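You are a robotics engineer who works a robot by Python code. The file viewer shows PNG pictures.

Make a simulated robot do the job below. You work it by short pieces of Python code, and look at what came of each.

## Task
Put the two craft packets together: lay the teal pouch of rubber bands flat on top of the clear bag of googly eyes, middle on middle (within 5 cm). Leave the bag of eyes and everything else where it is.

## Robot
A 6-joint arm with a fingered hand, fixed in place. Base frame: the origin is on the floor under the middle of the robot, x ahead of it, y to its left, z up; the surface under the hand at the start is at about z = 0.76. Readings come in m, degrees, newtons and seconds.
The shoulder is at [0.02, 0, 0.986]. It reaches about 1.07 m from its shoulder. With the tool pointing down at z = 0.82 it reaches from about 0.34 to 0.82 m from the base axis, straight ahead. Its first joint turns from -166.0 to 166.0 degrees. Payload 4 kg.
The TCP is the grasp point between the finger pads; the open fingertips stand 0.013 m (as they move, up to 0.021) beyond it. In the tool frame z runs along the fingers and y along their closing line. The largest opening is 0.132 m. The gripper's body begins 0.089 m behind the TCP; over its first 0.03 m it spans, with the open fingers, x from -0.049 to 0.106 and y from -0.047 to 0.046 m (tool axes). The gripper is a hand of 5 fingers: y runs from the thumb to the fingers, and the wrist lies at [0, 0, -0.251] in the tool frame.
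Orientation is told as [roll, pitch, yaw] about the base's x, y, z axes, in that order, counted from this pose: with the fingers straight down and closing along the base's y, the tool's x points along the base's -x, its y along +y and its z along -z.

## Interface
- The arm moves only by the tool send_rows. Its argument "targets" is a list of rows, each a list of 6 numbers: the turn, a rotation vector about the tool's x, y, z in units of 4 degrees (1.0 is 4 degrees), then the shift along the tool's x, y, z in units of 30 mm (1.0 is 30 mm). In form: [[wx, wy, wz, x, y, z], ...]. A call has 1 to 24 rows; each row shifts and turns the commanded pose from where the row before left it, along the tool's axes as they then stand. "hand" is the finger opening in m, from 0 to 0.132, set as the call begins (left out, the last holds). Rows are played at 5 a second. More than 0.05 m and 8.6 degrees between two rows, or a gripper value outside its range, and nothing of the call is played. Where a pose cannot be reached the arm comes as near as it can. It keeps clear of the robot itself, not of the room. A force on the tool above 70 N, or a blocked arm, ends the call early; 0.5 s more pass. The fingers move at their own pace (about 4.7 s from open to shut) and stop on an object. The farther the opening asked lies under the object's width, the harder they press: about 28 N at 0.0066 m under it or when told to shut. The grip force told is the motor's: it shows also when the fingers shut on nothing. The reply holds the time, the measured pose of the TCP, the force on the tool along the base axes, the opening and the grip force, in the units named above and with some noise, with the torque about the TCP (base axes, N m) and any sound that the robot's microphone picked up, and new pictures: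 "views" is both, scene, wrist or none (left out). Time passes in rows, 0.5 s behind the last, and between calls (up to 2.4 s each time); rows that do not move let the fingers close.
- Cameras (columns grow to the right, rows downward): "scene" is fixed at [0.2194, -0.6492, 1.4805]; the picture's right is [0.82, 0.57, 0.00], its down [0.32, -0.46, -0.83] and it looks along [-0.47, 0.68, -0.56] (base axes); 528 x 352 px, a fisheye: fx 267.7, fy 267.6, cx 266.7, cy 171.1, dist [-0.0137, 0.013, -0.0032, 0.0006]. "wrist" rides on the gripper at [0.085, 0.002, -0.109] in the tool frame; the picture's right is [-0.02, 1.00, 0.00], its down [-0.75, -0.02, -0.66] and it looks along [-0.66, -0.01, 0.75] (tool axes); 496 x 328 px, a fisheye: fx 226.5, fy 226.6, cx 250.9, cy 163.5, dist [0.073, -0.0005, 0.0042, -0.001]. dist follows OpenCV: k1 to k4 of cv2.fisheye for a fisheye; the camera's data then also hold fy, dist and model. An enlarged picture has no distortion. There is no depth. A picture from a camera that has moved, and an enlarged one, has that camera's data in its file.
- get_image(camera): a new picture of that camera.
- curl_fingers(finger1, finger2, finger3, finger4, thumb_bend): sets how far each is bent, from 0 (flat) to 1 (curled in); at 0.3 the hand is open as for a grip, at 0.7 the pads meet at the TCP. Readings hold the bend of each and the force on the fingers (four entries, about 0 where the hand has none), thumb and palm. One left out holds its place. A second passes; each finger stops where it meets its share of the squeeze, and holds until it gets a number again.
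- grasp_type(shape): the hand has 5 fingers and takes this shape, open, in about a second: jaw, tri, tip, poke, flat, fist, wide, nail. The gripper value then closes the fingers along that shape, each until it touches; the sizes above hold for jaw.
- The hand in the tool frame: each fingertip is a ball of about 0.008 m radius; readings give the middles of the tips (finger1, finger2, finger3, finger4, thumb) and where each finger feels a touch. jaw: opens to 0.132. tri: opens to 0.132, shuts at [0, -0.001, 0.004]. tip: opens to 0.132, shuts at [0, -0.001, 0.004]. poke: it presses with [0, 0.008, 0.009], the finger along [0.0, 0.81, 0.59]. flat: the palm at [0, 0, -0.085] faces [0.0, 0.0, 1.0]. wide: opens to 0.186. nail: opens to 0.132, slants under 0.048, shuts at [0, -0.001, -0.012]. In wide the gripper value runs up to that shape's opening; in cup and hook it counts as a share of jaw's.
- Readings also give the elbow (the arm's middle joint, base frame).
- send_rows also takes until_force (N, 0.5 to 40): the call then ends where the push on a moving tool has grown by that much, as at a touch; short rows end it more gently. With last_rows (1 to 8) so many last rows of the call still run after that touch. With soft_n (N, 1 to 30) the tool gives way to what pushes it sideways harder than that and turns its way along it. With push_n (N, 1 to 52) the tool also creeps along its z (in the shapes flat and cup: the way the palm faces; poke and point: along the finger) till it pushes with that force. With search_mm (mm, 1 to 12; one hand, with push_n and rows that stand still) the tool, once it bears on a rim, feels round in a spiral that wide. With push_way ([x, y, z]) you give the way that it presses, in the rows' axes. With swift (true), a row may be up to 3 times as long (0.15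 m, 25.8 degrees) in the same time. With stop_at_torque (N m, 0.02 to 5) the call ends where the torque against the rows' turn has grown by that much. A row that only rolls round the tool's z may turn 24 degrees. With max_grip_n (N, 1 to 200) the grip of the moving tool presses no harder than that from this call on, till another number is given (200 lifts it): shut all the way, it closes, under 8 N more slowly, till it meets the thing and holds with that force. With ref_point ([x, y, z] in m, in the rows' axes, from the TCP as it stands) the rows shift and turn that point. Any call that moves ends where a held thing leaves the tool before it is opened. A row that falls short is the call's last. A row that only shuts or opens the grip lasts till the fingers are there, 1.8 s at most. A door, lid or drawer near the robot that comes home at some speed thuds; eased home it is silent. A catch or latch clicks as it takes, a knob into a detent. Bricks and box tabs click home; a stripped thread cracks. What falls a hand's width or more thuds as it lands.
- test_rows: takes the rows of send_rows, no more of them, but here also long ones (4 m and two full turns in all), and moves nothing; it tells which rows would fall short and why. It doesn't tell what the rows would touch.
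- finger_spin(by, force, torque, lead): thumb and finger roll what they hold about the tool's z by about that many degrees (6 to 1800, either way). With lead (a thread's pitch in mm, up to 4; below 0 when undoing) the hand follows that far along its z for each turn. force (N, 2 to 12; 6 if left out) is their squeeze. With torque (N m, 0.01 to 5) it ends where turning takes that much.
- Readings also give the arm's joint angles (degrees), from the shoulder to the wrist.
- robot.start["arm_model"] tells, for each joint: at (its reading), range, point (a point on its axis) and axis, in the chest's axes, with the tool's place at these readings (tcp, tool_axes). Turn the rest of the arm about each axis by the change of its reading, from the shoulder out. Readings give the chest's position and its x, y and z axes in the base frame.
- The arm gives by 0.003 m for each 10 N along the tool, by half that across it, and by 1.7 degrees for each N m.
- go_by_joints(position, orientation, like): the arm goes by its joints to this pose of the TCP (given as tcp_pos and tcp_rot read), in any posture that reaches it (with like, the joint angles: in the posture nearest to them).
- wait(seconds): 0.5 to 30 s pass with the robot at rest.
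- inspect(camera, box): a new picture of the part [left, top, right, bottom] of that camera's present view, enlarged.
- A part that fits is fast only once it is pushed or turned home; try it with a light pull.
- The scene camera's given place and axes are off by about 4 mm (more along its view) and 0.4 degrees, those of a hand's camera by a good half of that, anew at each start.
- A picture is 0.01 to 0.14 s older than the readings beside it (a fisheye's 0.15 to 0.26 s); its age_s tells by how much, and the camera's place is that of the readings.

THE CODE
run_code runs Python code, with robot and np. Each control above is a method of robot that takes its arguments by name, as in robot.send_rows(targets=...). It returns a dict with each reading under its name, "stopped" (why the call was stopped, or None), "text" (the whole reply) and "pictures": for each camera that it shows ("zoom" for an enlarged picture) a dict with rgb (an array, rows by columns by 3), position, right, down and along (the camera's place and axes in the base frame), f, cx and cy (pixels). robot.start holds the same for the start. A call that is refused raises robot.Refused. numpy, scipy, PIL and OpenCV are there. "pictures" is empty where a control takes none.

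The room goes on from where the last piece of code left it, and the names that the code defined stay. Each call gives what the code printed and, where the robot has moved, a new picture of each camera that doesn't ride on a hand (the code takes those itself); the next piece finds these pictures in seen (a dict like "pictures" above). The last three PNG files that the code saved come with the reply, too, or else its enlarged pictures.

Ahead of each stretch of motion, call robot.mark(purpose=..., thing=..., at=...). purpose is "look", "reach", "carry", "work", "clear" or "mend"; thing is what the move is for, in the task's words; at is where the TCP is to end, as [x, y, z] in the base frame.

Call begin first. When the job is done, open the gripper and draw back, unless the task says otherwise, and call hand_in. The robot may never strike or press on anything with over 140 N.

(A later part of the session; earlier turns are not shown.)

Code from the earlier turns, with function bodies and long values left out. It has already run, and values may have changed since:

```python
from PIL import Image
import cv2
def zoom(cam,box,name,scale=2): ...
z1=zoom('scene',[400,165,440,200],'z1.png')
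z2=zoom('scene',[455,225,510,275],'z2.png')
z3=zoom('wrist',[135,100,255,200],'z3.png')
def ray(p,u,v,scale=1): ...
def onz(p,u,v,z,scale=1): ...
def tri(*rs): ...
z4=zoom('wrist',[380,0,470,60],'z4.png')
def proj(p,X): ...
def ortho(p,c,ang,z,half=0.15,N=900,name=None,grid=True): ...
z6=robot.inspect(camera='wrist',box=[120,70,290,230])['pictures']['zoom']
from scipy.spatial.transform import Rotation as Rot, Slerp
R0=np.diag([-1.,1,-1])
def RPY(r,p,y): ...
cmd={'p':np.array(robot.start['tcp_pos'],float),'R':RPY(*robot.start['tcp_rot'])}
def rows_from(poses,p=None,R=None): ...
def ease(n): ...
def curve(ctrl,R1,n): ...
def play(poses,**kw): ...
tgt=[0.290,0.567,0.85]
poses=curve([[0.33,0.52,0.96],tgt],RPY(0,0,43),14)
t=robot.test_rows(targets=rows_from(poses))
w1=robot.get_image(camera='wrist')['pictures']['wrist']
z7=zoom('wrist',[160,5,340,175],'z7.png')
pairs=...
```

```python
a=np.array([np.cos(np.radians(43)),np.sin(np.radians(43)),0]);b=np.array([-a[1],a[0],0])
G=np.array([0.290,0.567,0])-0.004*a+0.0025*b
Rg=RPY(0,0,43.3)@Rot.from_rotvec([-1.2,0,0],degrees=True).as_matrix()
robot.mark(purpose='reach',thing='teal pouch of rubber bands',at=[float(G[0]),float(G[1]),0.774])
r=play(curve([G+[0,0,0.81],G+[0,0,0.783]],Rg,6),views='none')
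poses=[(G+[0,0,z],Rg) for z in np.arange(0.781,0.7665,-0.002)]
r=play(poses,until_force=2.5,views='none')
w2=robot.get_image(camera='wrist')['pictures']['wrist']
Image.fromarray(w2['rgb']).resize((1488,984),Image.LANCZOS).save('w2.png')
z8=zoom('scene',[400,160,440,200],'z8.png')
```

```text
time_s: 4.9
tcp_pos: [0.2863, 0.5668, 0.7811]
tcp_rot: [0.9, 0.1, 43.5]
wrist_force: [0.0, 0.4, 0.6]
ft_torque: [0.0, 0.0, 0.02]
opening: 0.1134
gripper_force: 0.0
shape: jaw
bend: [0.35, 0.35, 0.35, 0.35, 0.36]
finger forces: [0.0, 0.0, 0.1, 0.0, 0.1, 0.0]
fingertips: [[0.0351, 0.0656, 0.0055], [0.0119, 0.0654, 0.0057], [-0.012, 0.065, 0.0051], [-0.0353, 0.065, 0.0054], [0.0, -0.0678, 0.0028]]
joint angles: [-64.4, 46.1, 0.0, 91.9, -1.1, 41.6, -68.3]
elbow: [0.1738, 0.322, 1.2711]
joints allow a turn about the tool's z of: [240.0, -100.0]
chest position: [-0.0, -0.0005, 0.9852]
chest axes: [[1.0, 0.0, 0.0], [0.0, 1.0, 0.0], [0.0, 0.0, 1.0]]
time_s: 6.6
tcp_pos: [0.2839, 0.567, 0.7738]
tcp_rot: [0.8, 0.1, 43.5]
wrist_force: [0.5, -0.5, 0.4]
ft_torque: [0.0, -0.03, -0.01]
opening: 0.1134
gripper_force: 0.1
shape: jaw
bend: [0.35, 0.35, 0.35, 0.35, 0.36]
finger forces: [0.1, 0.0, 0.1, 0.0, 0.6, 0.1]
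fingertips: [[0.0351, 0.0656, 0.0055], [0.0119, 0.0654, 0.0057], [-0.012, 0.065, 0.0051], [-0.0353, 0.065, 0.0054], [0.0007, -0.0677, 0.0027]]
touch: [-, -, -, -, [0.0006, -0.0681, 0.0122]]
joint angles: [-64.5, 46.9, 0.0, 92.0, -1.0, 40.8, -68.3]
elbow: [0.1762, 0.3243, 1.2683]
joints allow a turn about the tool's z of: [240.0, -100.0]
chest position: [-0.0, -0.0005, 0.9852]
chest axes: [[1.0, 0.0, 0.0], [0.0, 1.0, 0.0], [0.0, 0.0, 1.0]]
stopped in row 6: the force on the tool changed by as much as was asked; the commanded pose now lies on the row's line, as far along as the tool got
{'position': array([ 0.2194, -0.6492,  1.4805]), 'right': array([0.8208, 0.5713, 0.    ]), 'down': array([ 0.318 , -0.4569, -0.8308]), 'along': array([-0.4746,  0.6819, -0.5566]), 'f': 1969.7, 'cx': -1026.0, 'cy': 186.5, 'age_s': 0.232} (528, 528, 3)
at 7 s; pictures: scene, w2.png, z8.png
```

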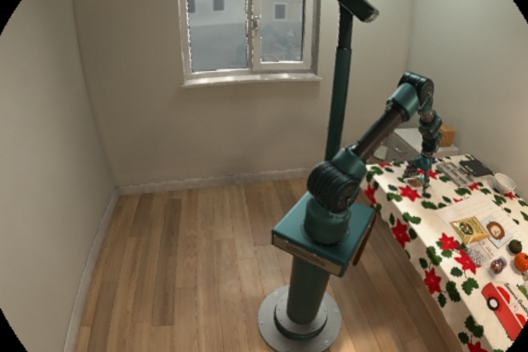

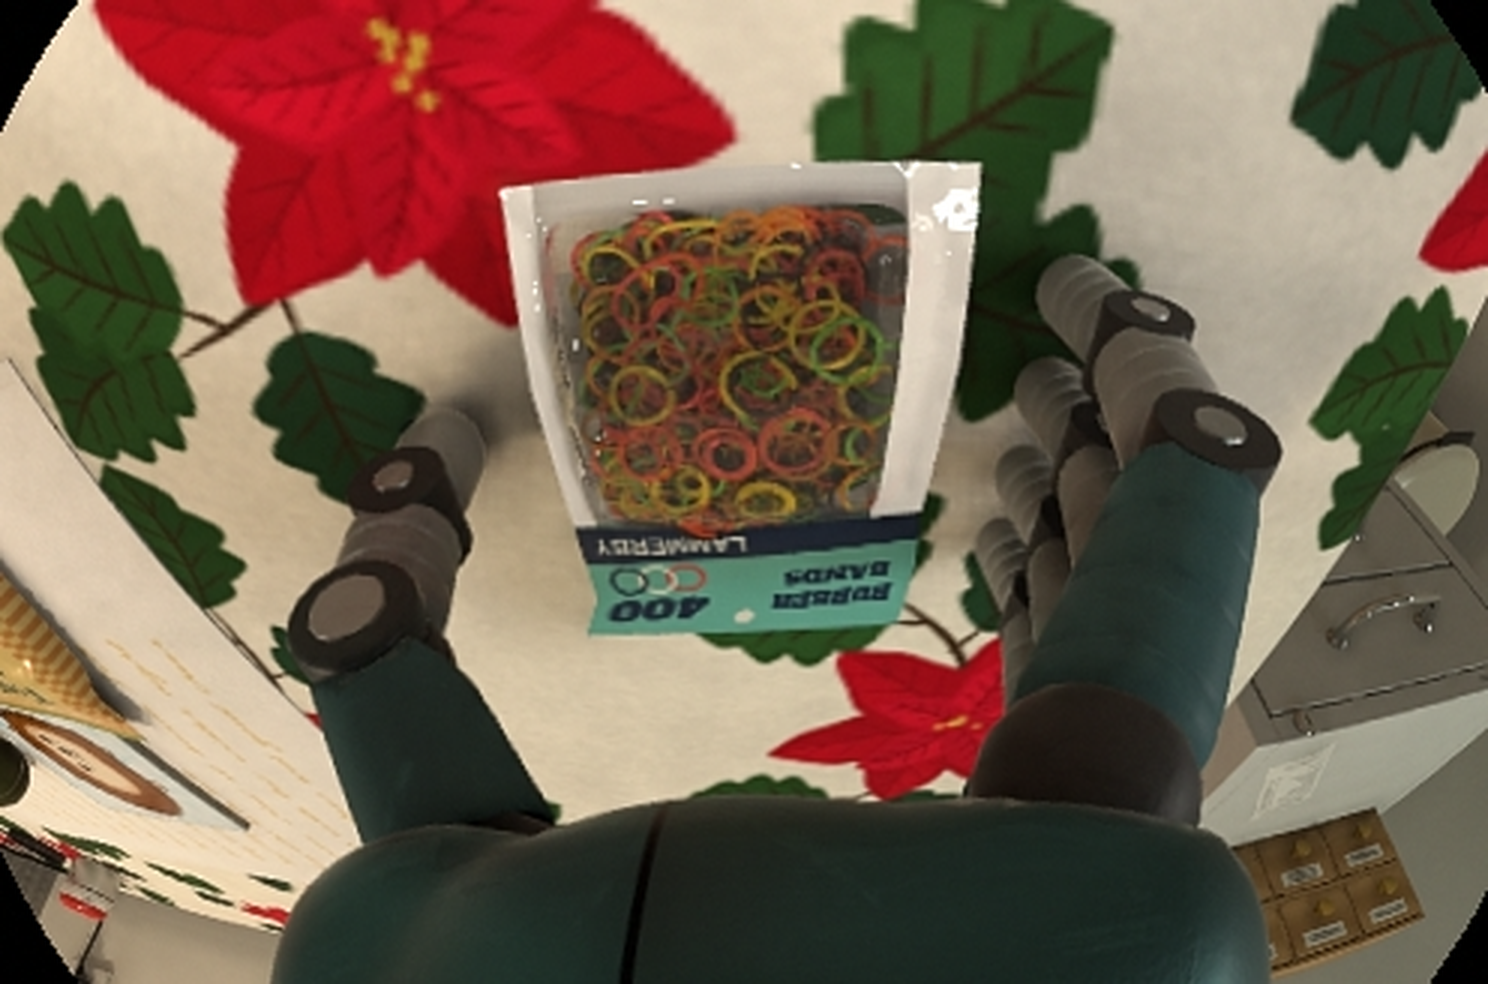

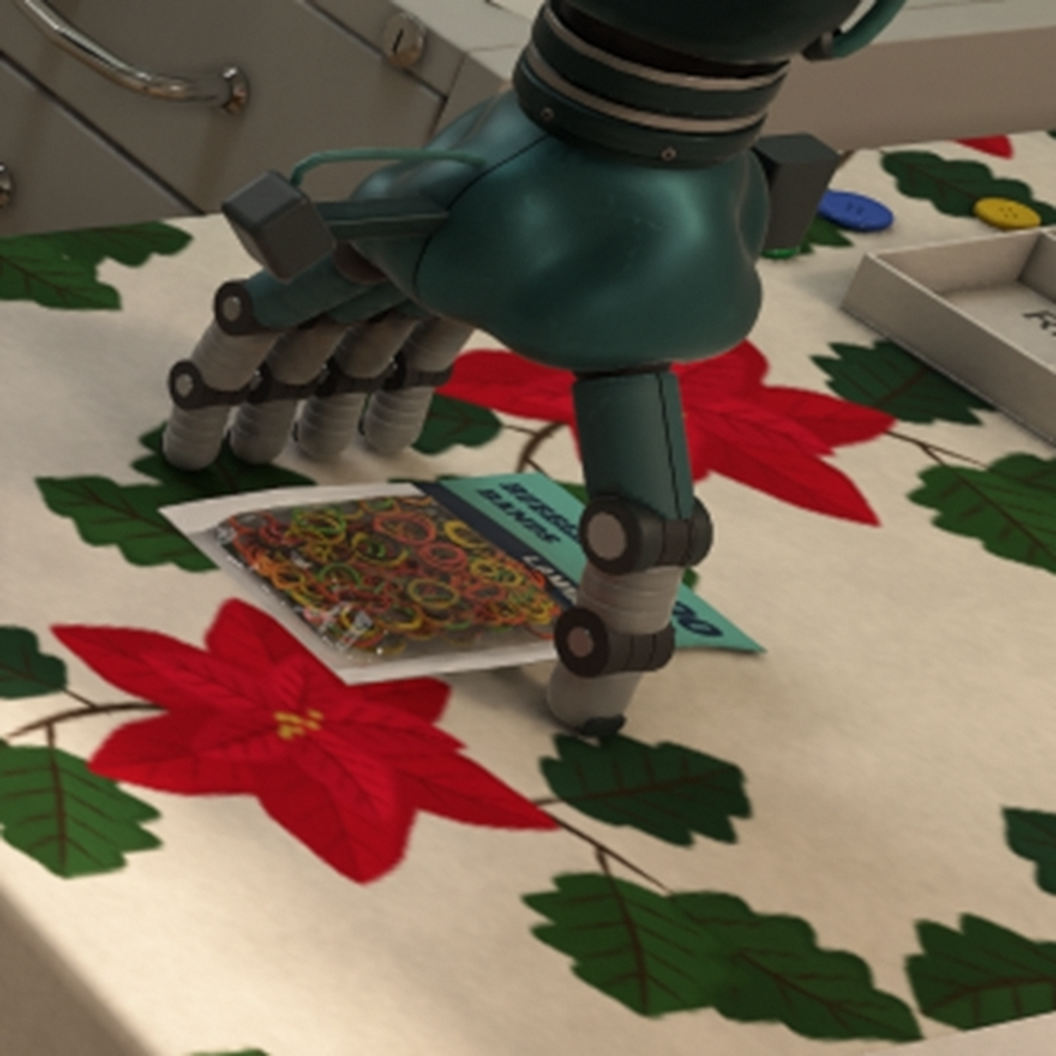

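```python
r=robot.send_rows(targets=[[0]*6]*4,hand=0.065,max_grip_n=8,views='none');print(r['text'])
w3=robot.get_image(camera='wrist')['pictures']['wrist']
Image.fromarray(w3['rgb']).resize((1488,984),Image.LANCZOS).save('w3.png')
z8=zoom('scene',[400,160,440,200],'z8.png')
```

```text
time_s: 9.2
tcp_pos: [0.2831, 0.5661, 0.7749]
tcp_rot: [1.1, -0.1, 43.4]
wrist_force: [0.4, -0.1, 3.2]
mean force: [0.57, -0.54, 3.05]
ft_torque: [-0.11, -0.04, -0.02]
opening: 0.057
gripper_force: 1.1
shape: jaw
bend: [0.55, 0.55, 0.55, 0.55, 0.51]
finger forces: [0.0, 0.1, 0.1, 0.0, 3.1, 0.1]
fingertips: [[0.0348, 0.033, 0.0053], [0.0122, 0.0329, 0.0044], [-0.0128, 0.0323, 0.0048], [-0.0346, 0.0327, 0.005], [0.0005, -0.0417, 0.0035]]
touch: [-, -, -, -, [0.0013, -0.0472, 0.0137]]
joint angles: [-64.4, 46.6, 0.0, 92.3, -1.2, 40.6, -68.2]
elbow: [0.1727, 0.3224, 1.267]
joints allow a turn about the tool's z of: [240.0, -100.0]
chest position: [-0.0, -0.0005, 0.9852]
chest axes: [[1.0, 0.0, 0.0], [0.0, 1.0, 0.0], [0.0, 0.0, 1.0]]
{'position': array([ 0.2194, -0.6492,  1.4805]), 'right': array([0.8208, 0.5713, 0.    ]), 'down': array([ 0.318 , -0.4569, -0.8308]), 'along': array([-0.4746,  0.6819, -0.5566]), 'f': 1969.7, 'cx': -1026.0, 'cy': 186.5, 'age_s': 0.219} (528, 528, 3)
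at 10 s; pictures: scene, w3.png, z8.png
```

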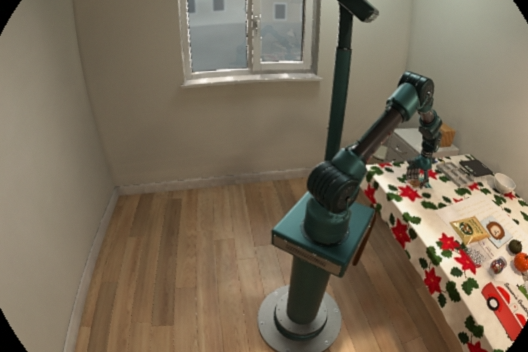

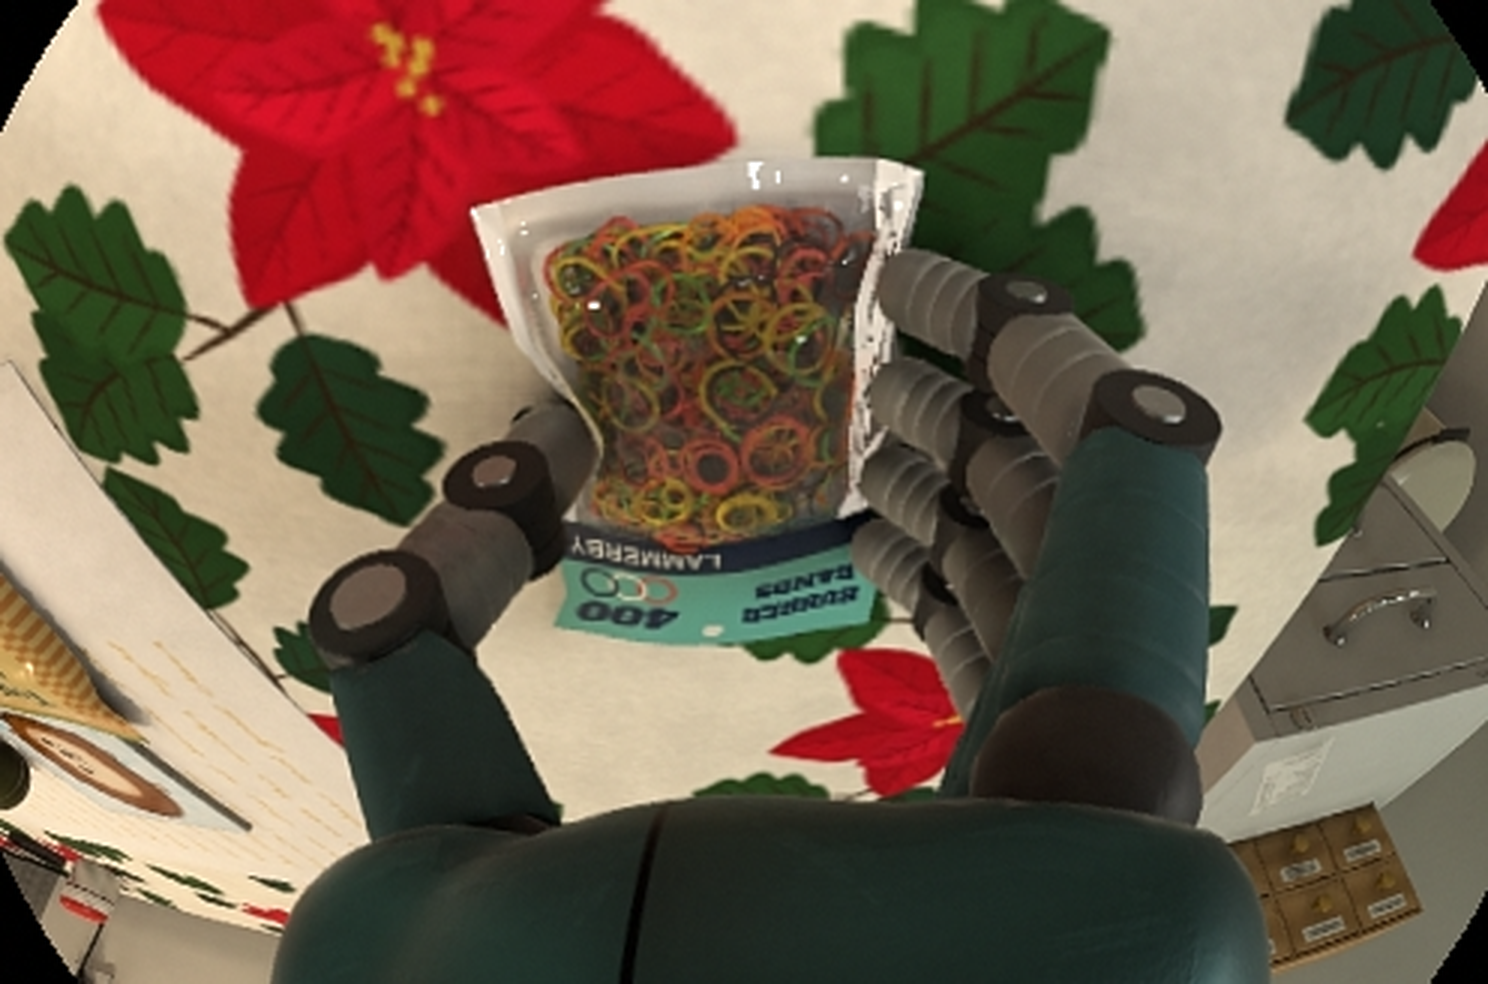

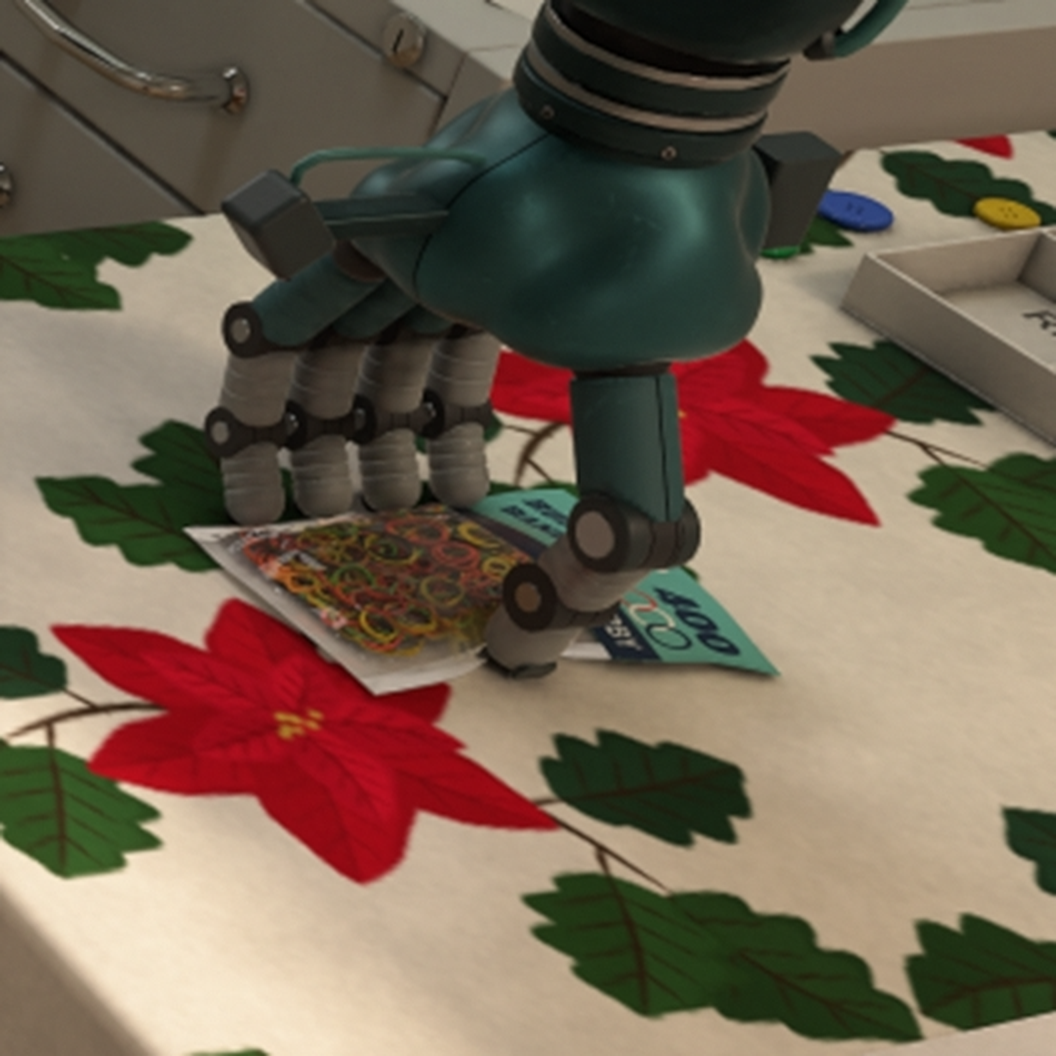

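```python
r=robot.send_rows(targets=[[0]*6]*2,hand=0.042,max_grip_n=8,views='none');print(r['text'])
def wpic(name):
    w=robot.get_image(camera='wrist')['pictures']['wrist']
    Image.fromarray(w['rgb']).resize((1488,984),Image.LANCZOS).save(name);return w
w3=wpic('w3.png')
z8=zoom('scene',[400,160,440,200],'z8.png')
```

```text
time_s: 13.7
tcp_pos: [0.2827, 0.5663, 0.7745]
tcp_rot: [1.2, 0.0, 43.4]
wrist_force: [0.3, 0.3, 3.8]
mean force: [-0.17, -0.22, 3.55]
ft_torque: [-0.06, 0.03, -0.03]
opening: 0.0399
gripper_force: 6.1
shape: jaw
bend: [0.6, 0.6, 0.6, 0.6, 0.57]
finger forces: [0.1, 0.1, 0.0, 0.1, 1.1, 0.0]
fingertips: [[0.0346, 0.0262, 0.0045], [0.0122, 0.0251, 0.0036], [-0.0115, 0.0248, 0.0044], [-0.0346, 0.0236, 0.0056], [0.001, -0.0294, 0.0017]]
touch: [-, -, -, -, [0.0006, -0.0328, 0.013]]
joint angles: [-64.4, 46.6, 0.0, 92.4, -1.5, 40.5, -68.1]
elbow: [0.1761, 0.3233, 1.2691]
joints allow a turn about the tool's z of: [240.0, -100.0]
chest position: [-0.0, -0.0005, 0.9852]
chest axes: [[1.0, 0.0, 0.0], [0.0, 1.0, 0.0], [0.0, 0.0, 1.0]]
{'position': array([ 0.2194, -0.6492,  1.4805]), 'right': array([0.8208, 0.5713, 0.    ]), 'down': array([ 0.318 , -0.4569, -0.8308]), 'along': array([-0.4746,  0.6819, -0.5566]), 'f': 1969.7, 'cx': -1026.0, 'cy': 186.5, 'age_s': 0.24} (528, 528, 3)
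at 15 s; pictures: scene, w3.png, z8.png
```

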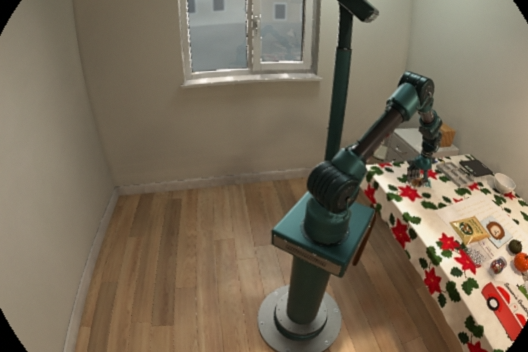

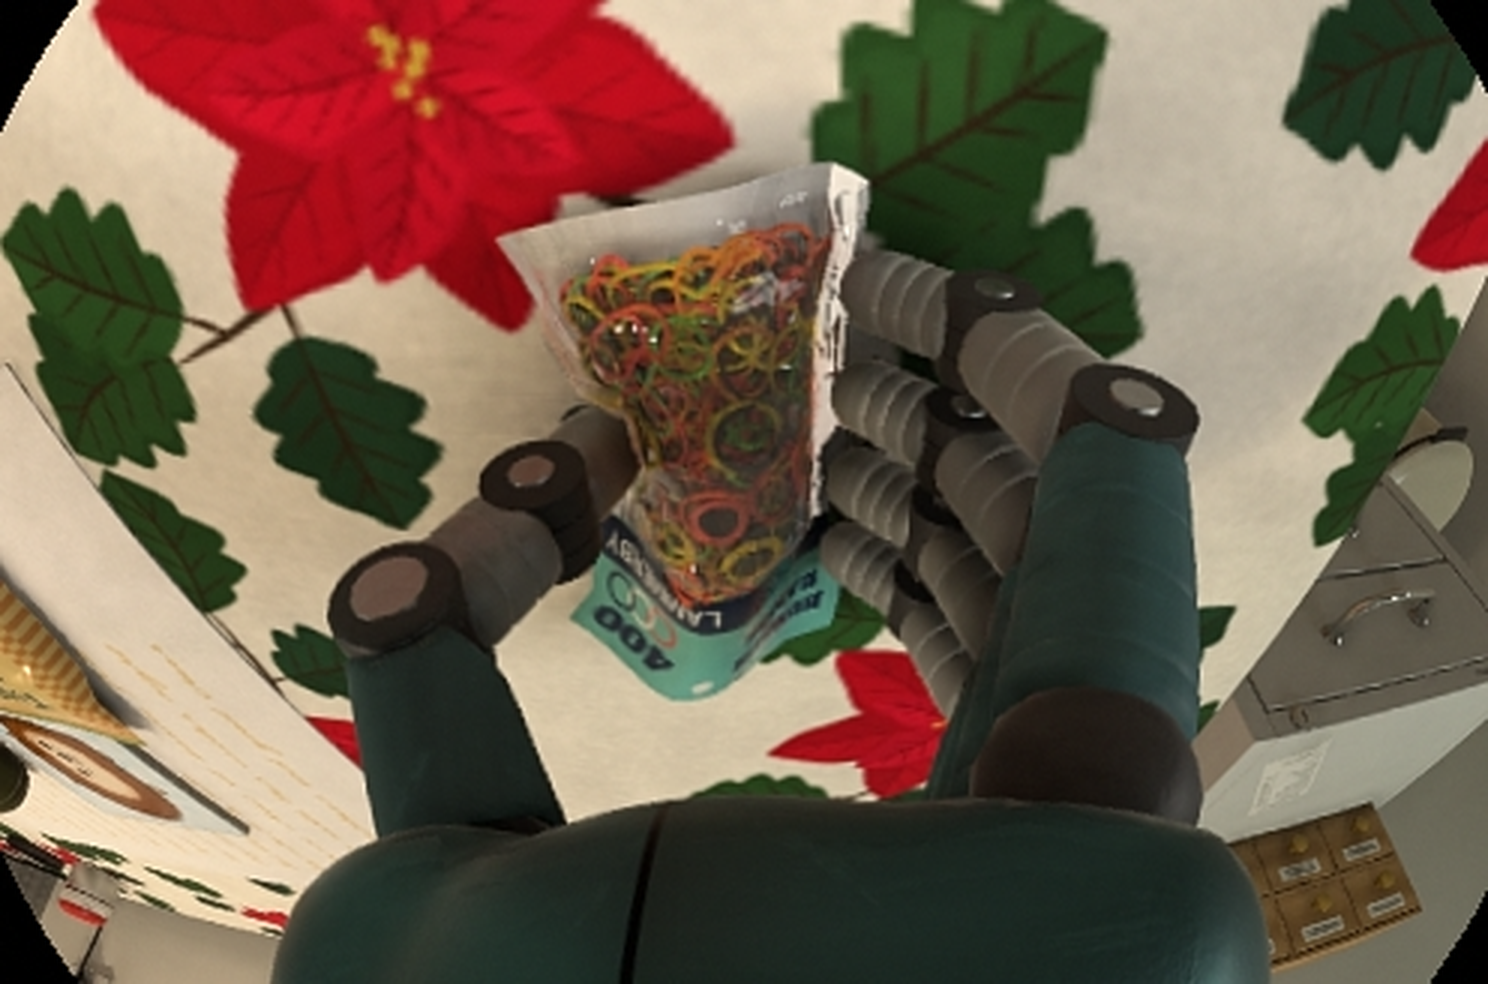

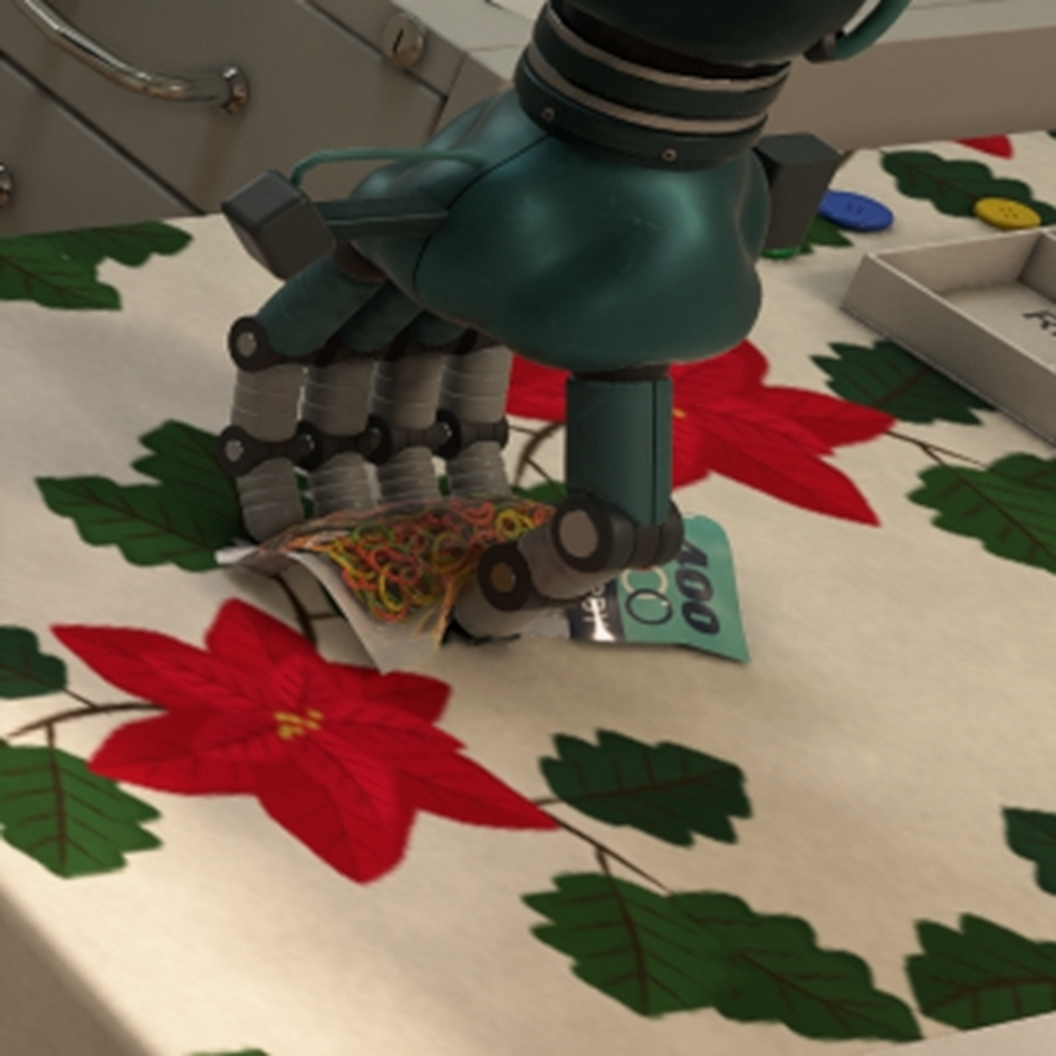

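```python
cmd['p']=G+[0,0,0.7738];cmd['R']=Rg
robot.mark(purpose='carry',thing='teal pouch of rubber bands',at=[0.642,0.228,0.79])
r=play(curve([G+[0,0,0.82]],Rg,6),views='none')
w4=wpic('w4.png')
z8=zoom('scene',[400,155,440,195],'z8.png')
```

```text
time_s: 16.3
tcp_pos: [0.2851, 0.5677, 0.8198]
tcp_rot: [1.2, -0.1, 43.4]
wrist_force: [-0.1, 0.9, -0.1]
ft_torque: [0.01, 0.0, -0.01]
opening: 0.0348
gripper_force: 0.1
shape: jaw
bend: [0.62, 0.62, 0.62, 0.62, 0.58]
finger forces: [0.1, 0.0, 0.1, 0.0, 0.0, 0.0]
fingertips: [[0.035, 0.0223, 0.0049], [0.0122, 0.0217, 0.0046], [-0.0115, 0.0225, 0.005], [-0.0347, 0.0215, 0.0051], [0.0003, -0.0296, 0.0032]]
joint angles: [-64.3, 42.9, 0.0, 91.2, -1.6, 45.4, -68.0]
elbow: [0.1668, 0.3058, 1.2936]
joints allow a turn about the tool's z of: [240.0, -100.0]
chest position: [-0.0, -0.0005, 0.9852]
chest axes: [[1.0, 0.0, 0.0], [0.0, 1.0, 0.0], [0.0, 0.0, 1.0]]
{'position': array([ 0.2194, -0.6492,  1.4805]), 'right': array([0.8208, 0.5713, 0.    ]), 'down': array([ 0.318 , -0.4569, -0.8308]), 'along': array([-0.4746,  0.6819, -0.5566]), 'f': 1969.7, 'cx': -1024.0, 'cy': 229.7, 'age_s': 0.224} (528, 528, 3)
at 16 s; pictures: scene, w4.png, z8.png
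```

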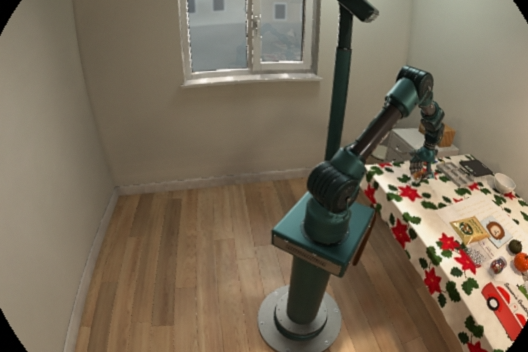

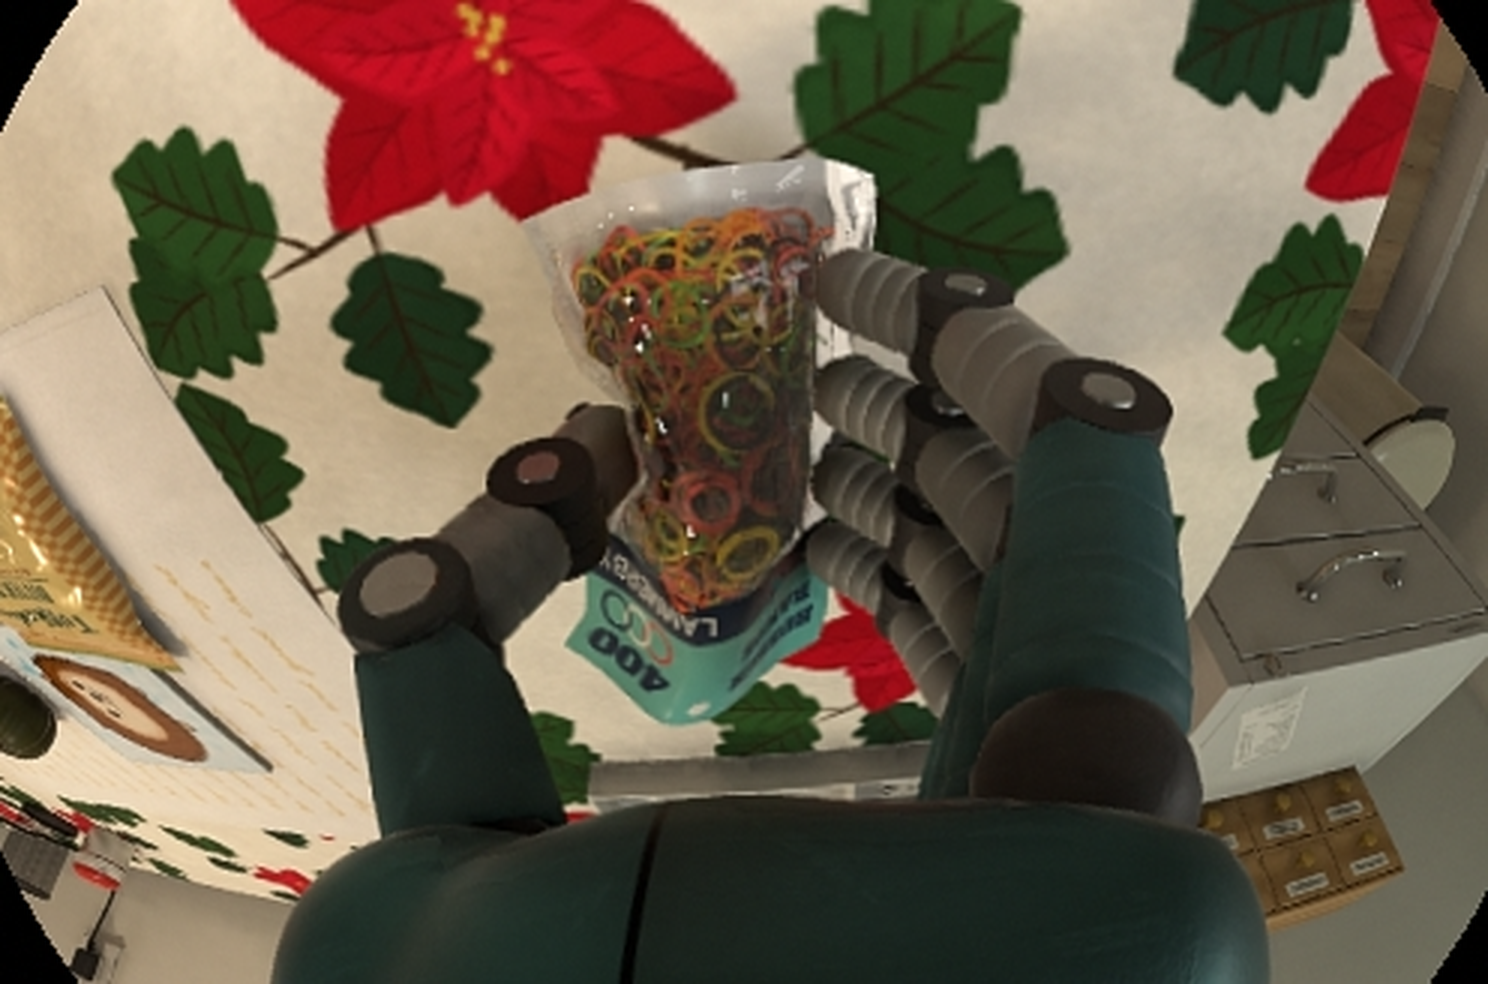

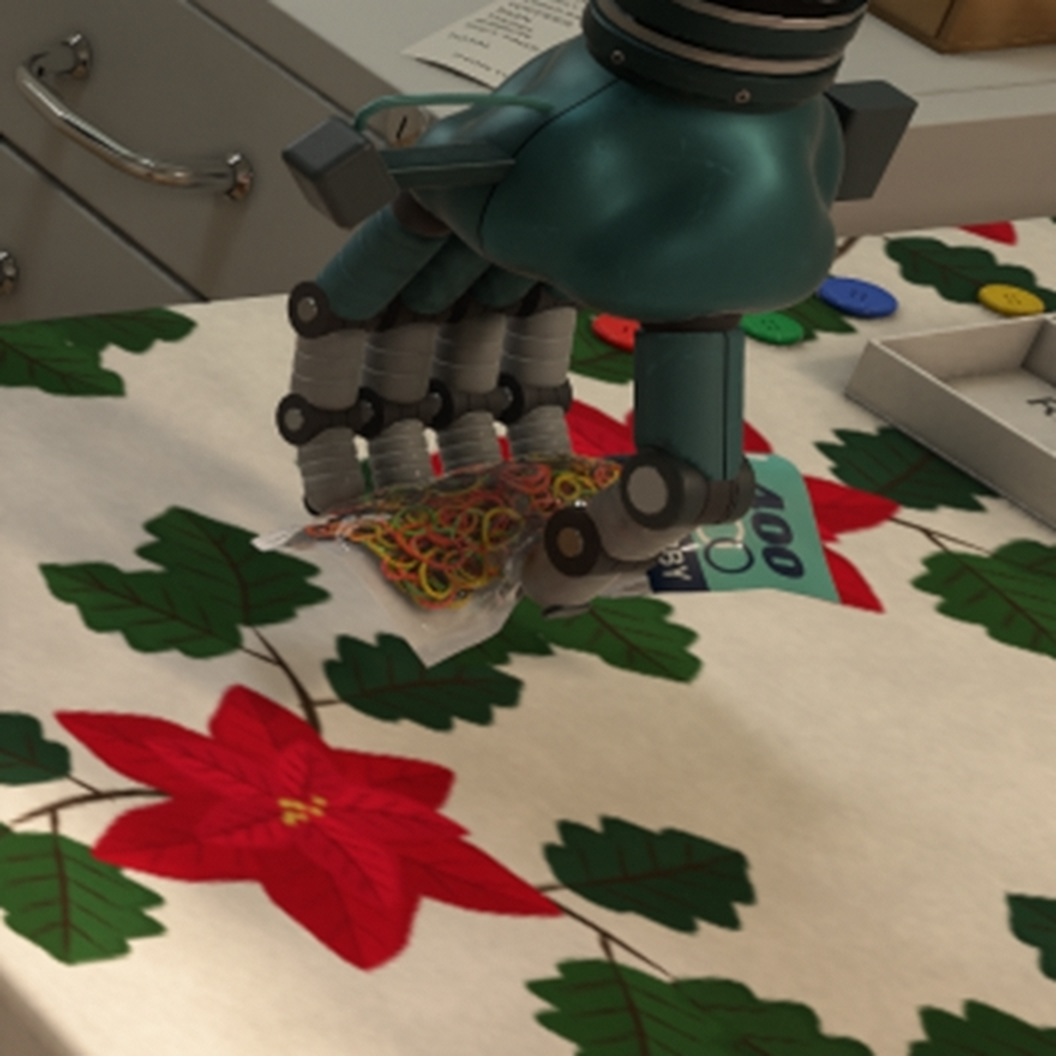

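```python
r=robot.get_image(camera='wrist');print(r['text'][:400])
w5=r['pictures']['wrist']
g0=cv2.cvtColor(w4['rgb'],cv2.COLOR_RGB2GRAY);g1=cv2.cvtColor(w5['rgb'],cv2.COLOR_RGB2GRAY)
pts=np.array([[[x/3,y/3]] for x,y in [(735,410),(705,500),(745,550),(680,305),(620,260),(780,230),(650,675),(610,605),(700,705),(790,615)]],np.float32)
q,st,_=cv2.calcOpticalFlowPyrLK(g0,g1,pts,None,winSize=(15,15));print((q-pts)[:,0])
Image.fromarray(np.hstack([w4['rgb'][30:260,140:340],w5['rgb'][30:260,140:340]])).resize((1400,805),Image.LANCZOS).save('cmp.png')
```

```text
taken
[[-0.0002 -0.0116]
 [ 0.1139 -0.0714]
 [ 0.0781 -0.0859]
 [-0.0134  0.1009]
 [ 0.0215  0.0369]
 [ 0.1174  0.1678]
 [-0.0482 -0.0431]
 [ 0.0347  0.0156]
 [ 0.1643 -0.1233]
 [-0.0406 -0.0386]]
at 16 s; pictures: cmp.png
```

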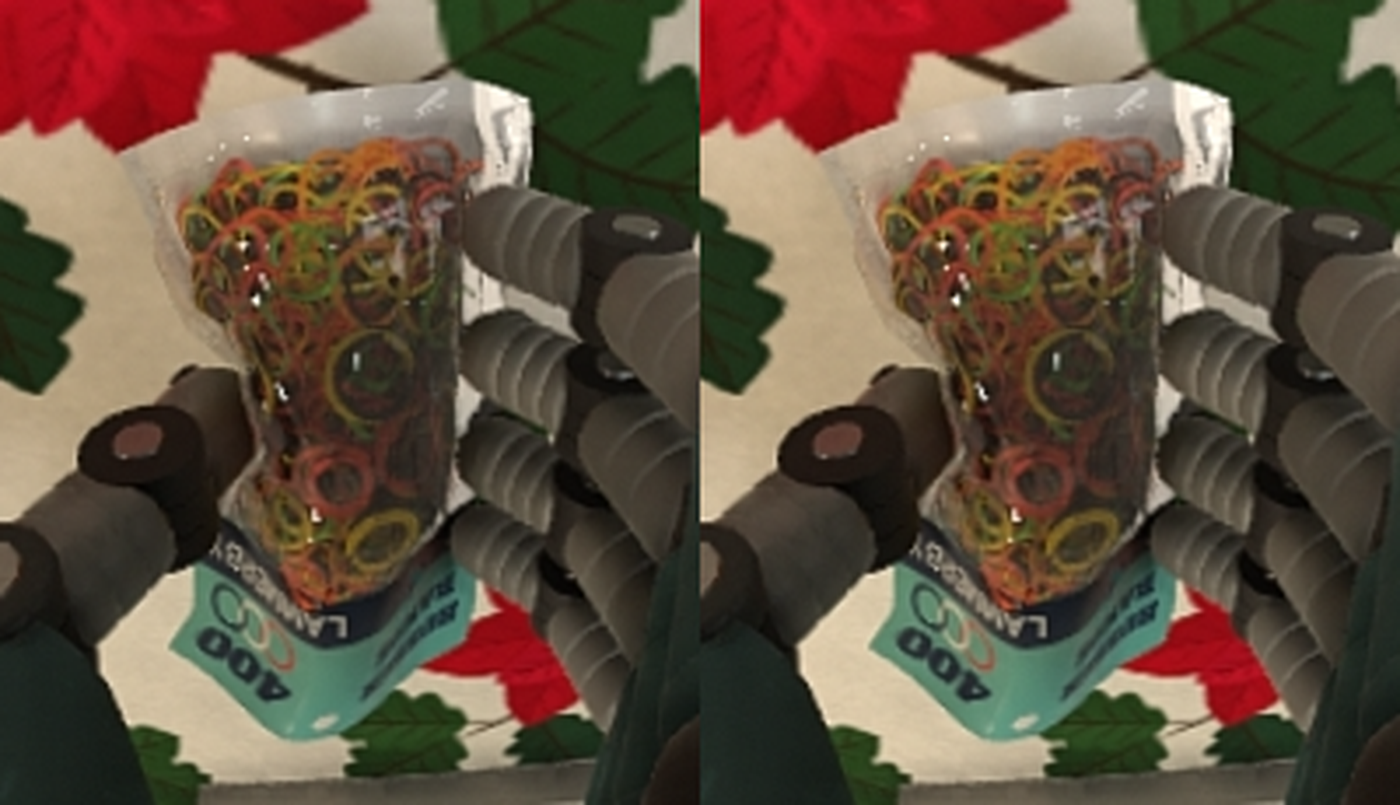

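```python
top=tri(ray(z2,168,225,2),ray(z3,880,325,2));print('toffee top',top)
assert top[0][2]<0.812
a2=np.array([np.cos(np.radians(46)),np.sin(np.radians(46)),0]);b2=np.array([-a2[1],a2[0],0])
T=np.array([0.652,0.237,0])-0.022*a2-0.001*b2
Rt=RPY(0,0,45)
print(T)
robot.mark(purpose='carry',thing='teal pouch of rubber bands',at=[float(T[0]),float(T[1]),0.79])
poses=curve([[0.34,0.52,0.865],[T[0]-0.03,T[1]+0.03,0.885],T+[0,0,0.825]],Rt,22)
print(np.round([p for p,_ in poses],3))
r=play(poses,views='none')
w6=wpic('w6.png')
z9=zoom('scene',[455,215,515,275],'z9.png')
```

```text
toffee top (array([0.5679, 0.3311, 0.7852]), [0.002221098199638293, 0.0022210981996383015])
[0.6374 0.2205 0.    ]
[[0.286 0.565 0.821]
 [0.29  0.563 0.823]
 [0.295 0.557 0.827]
 [0.304 0.549 0.831]
 [0.317 0.537 0.836]
 [0.334 0.521 0.842]
 [0.355 0.501 0.847]
 [0.38  0.477 0.852]
 [0.408 0.449 0.857]
 [0.439 0.419 0.86 ]
 [0.471 0.387 0.862]
 [0.502 0.356 0.862]
 [0.532 0.327 0.861]
 [0.558 0.3   0.859]
 [0.581 0.277 0.855]
 [0.6   0.258 0.85 ]
 [0.614 0.244 0.845]
 [0.624 0.233 0.839]
 [0.631 0.227 0.834]
 [0.635 0.223 0.829]
 [0.637 0.221 0.826]
 [0.637 0.22  0.825]]
time_s: 19.1
tcp_pos: [0.4864, 0.3716, 0.8623]
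tcp_rot: [0.5, -0.2, 43.9]
wrist_force: [-0.5, 0.3, 0.1]
ft_torque: [0.0, -0.01, 0.01]
opening: 0.0412
gripper_force: 0.0
shape: jaw
bend: [0.58, 0.58, 0.57, 0.58, 0.57]
finger forces: [0.0, 0.1, 0.1, 0.0, 0.0, 0.0]
fingertips: [[0.0351, 0.0283, 0.0059], [0.0118, 0.0292, 0.0047], [-0.0118, 0.0291, 0.0057], [-0.0344, 0.0287, 0.0054], [0.0, -0.0307, 0.0029]]
joint angles: [-38.2, 37.0, 0.0, 95.3, -0.9, 47.7, -95.2]
elbow: [0.2613, 0.1854, 1.3261]
joints allow a turn about the tool's z of: [260.0, -70.0]
chest position: [-0.0, -0.0005, 0.9852]
chest axes: [[1.0, -0.0001, 0.0], [0.0001, 1.0, 0.0], [0.0, 0.0, 1.0]]
stopped in row 12: the held thing left the tool; the commanded pose is now the measured one
{'position': array([ 0.2194, -0.6492,  1.4805]), 'right': array([0.8208, 0.5713, 0.    ]), 'down': array([ 0.318 , -0.4569, -0.8308]), 'along': array([-0.4746,  0.6819, -0.5566]), 'f': 877.9, 'cx': -757.9, 'cy': -93.7, 'age_s': 0.215} (528, 528, 3)
at 20 s; pictures: scene, w6.png, z9.png
```

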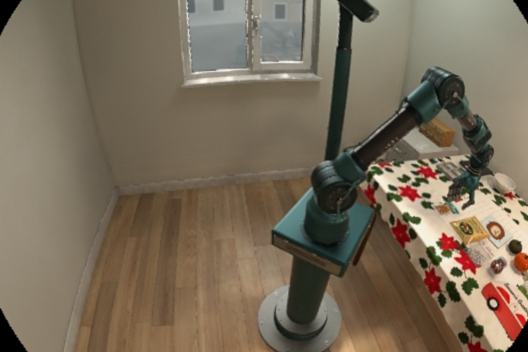

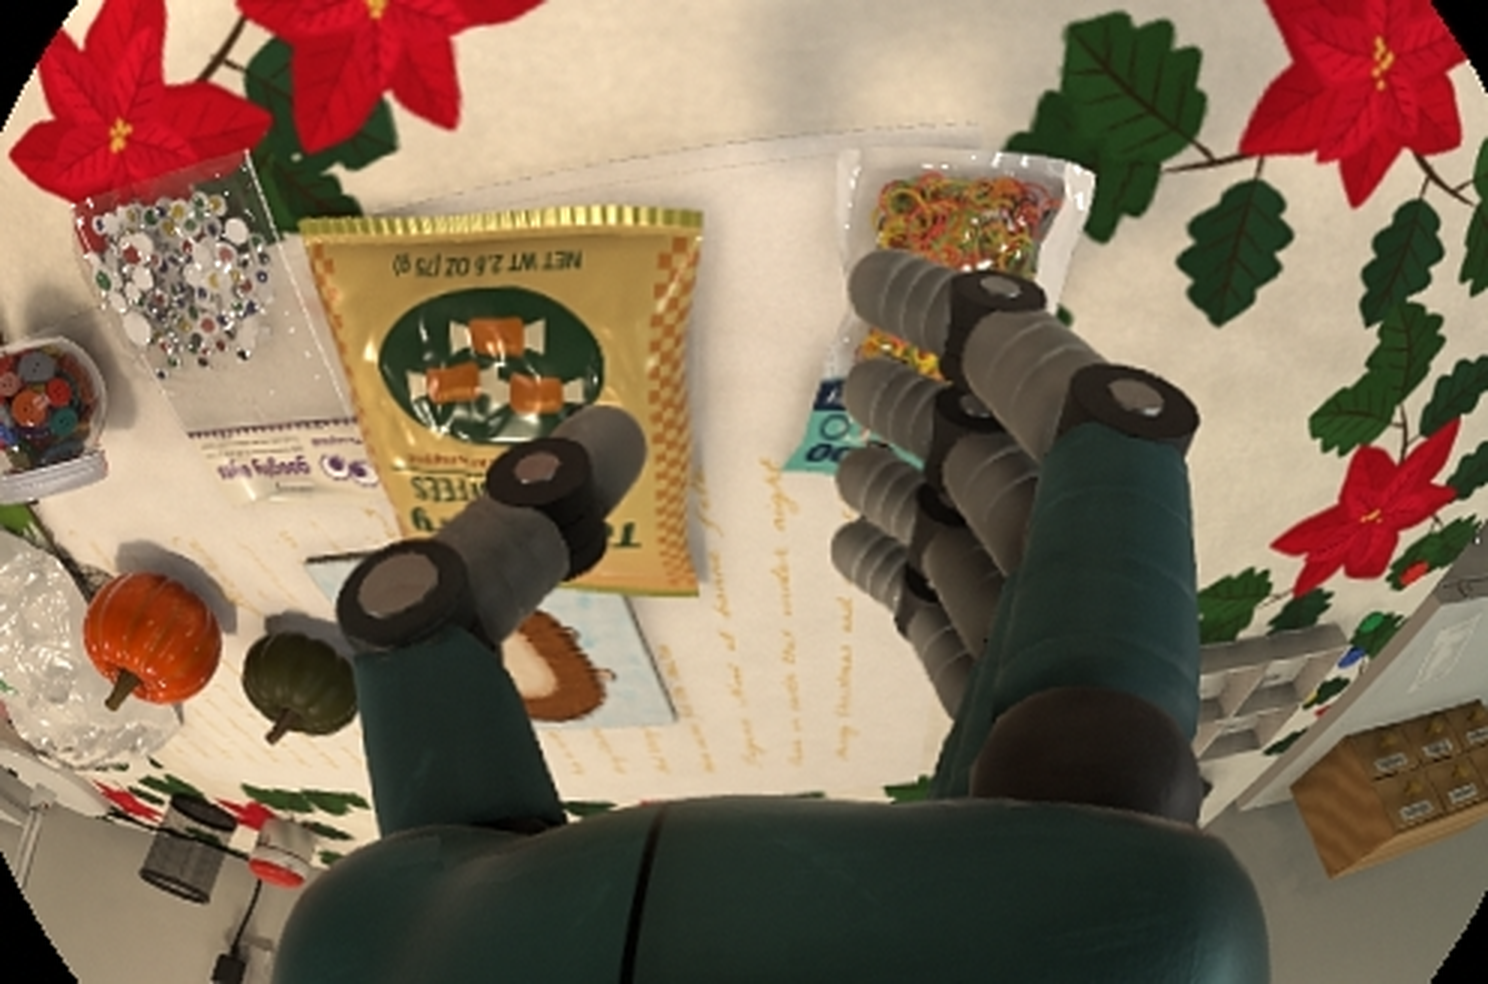

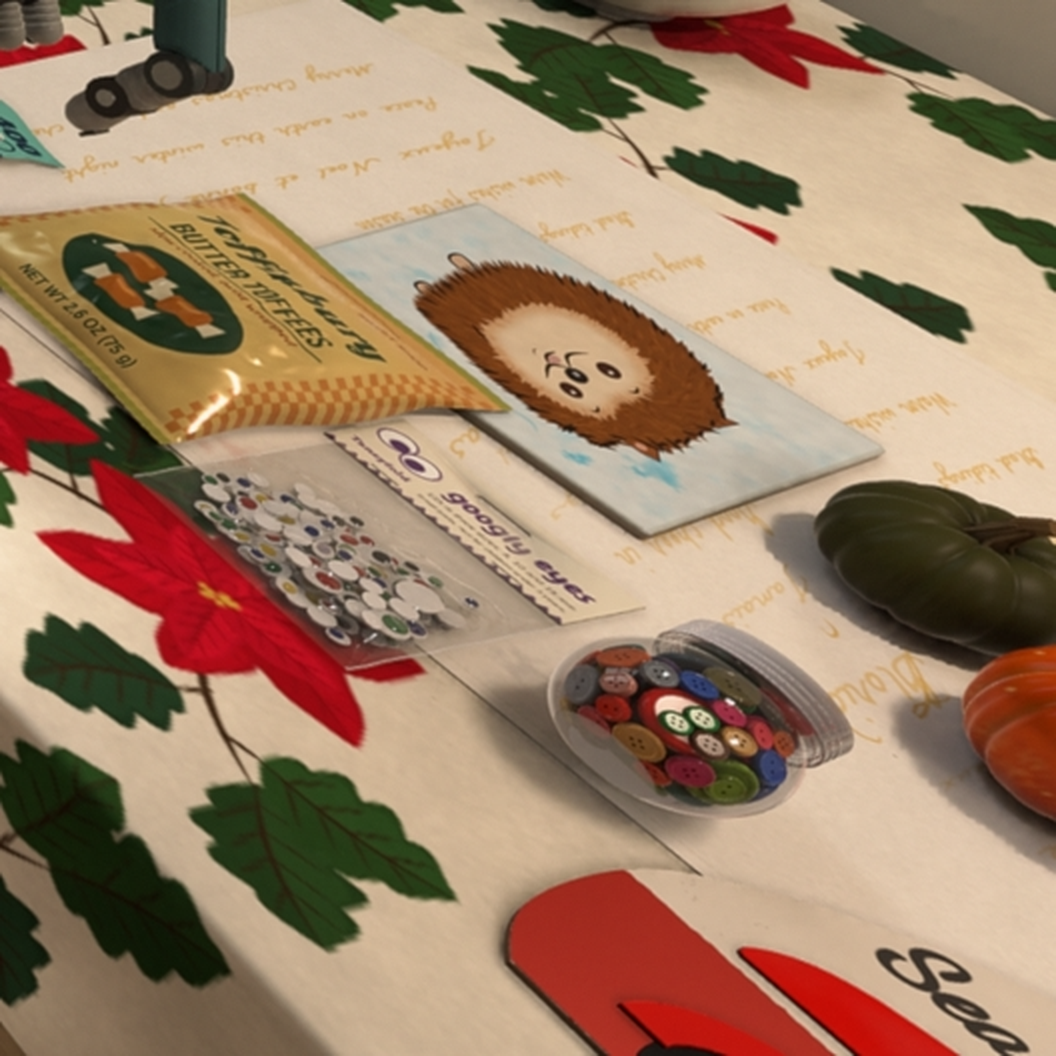

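```python
z10=zoom('scene',[428,190,468,230],'z10.png')
z11=zoom('wrist',[215,25,385,185],'z11.png')
ortho(z11,[0.43,0.44],45,0.764,half=0.15,name='o5.png');
```

```text
{'position': array([ 0.2194, -0.6492,  1.4805]), 'right': array([0.8208, 0.5713, 0.    ]), 'down': array([ 0.318 , -0.4569, -0.8308]), 'along': array([-0.4746,  0.6819, -0.5566]), 'f': 1955.5, 'cx': -1354.5, 'cy': -91.2, 'age_s': 0.216} (528, 528, 3)
{'position': array([0.4251, 0.3145, 0.9724]), 'right': array([-0.6803,  0.7328,  0.0094]), 'down': array([0.5557, 0.5076, 0.6584]), 'along': array([ 0.4778,  0.4531, -0.7526]), 'f': 544.9, 'cx': 96.4, 'cy': 425.4, 'age_s': 0.216} (496, 496, 3)
at 20 s; pictures: z10.png, z11.png, o5.png
```

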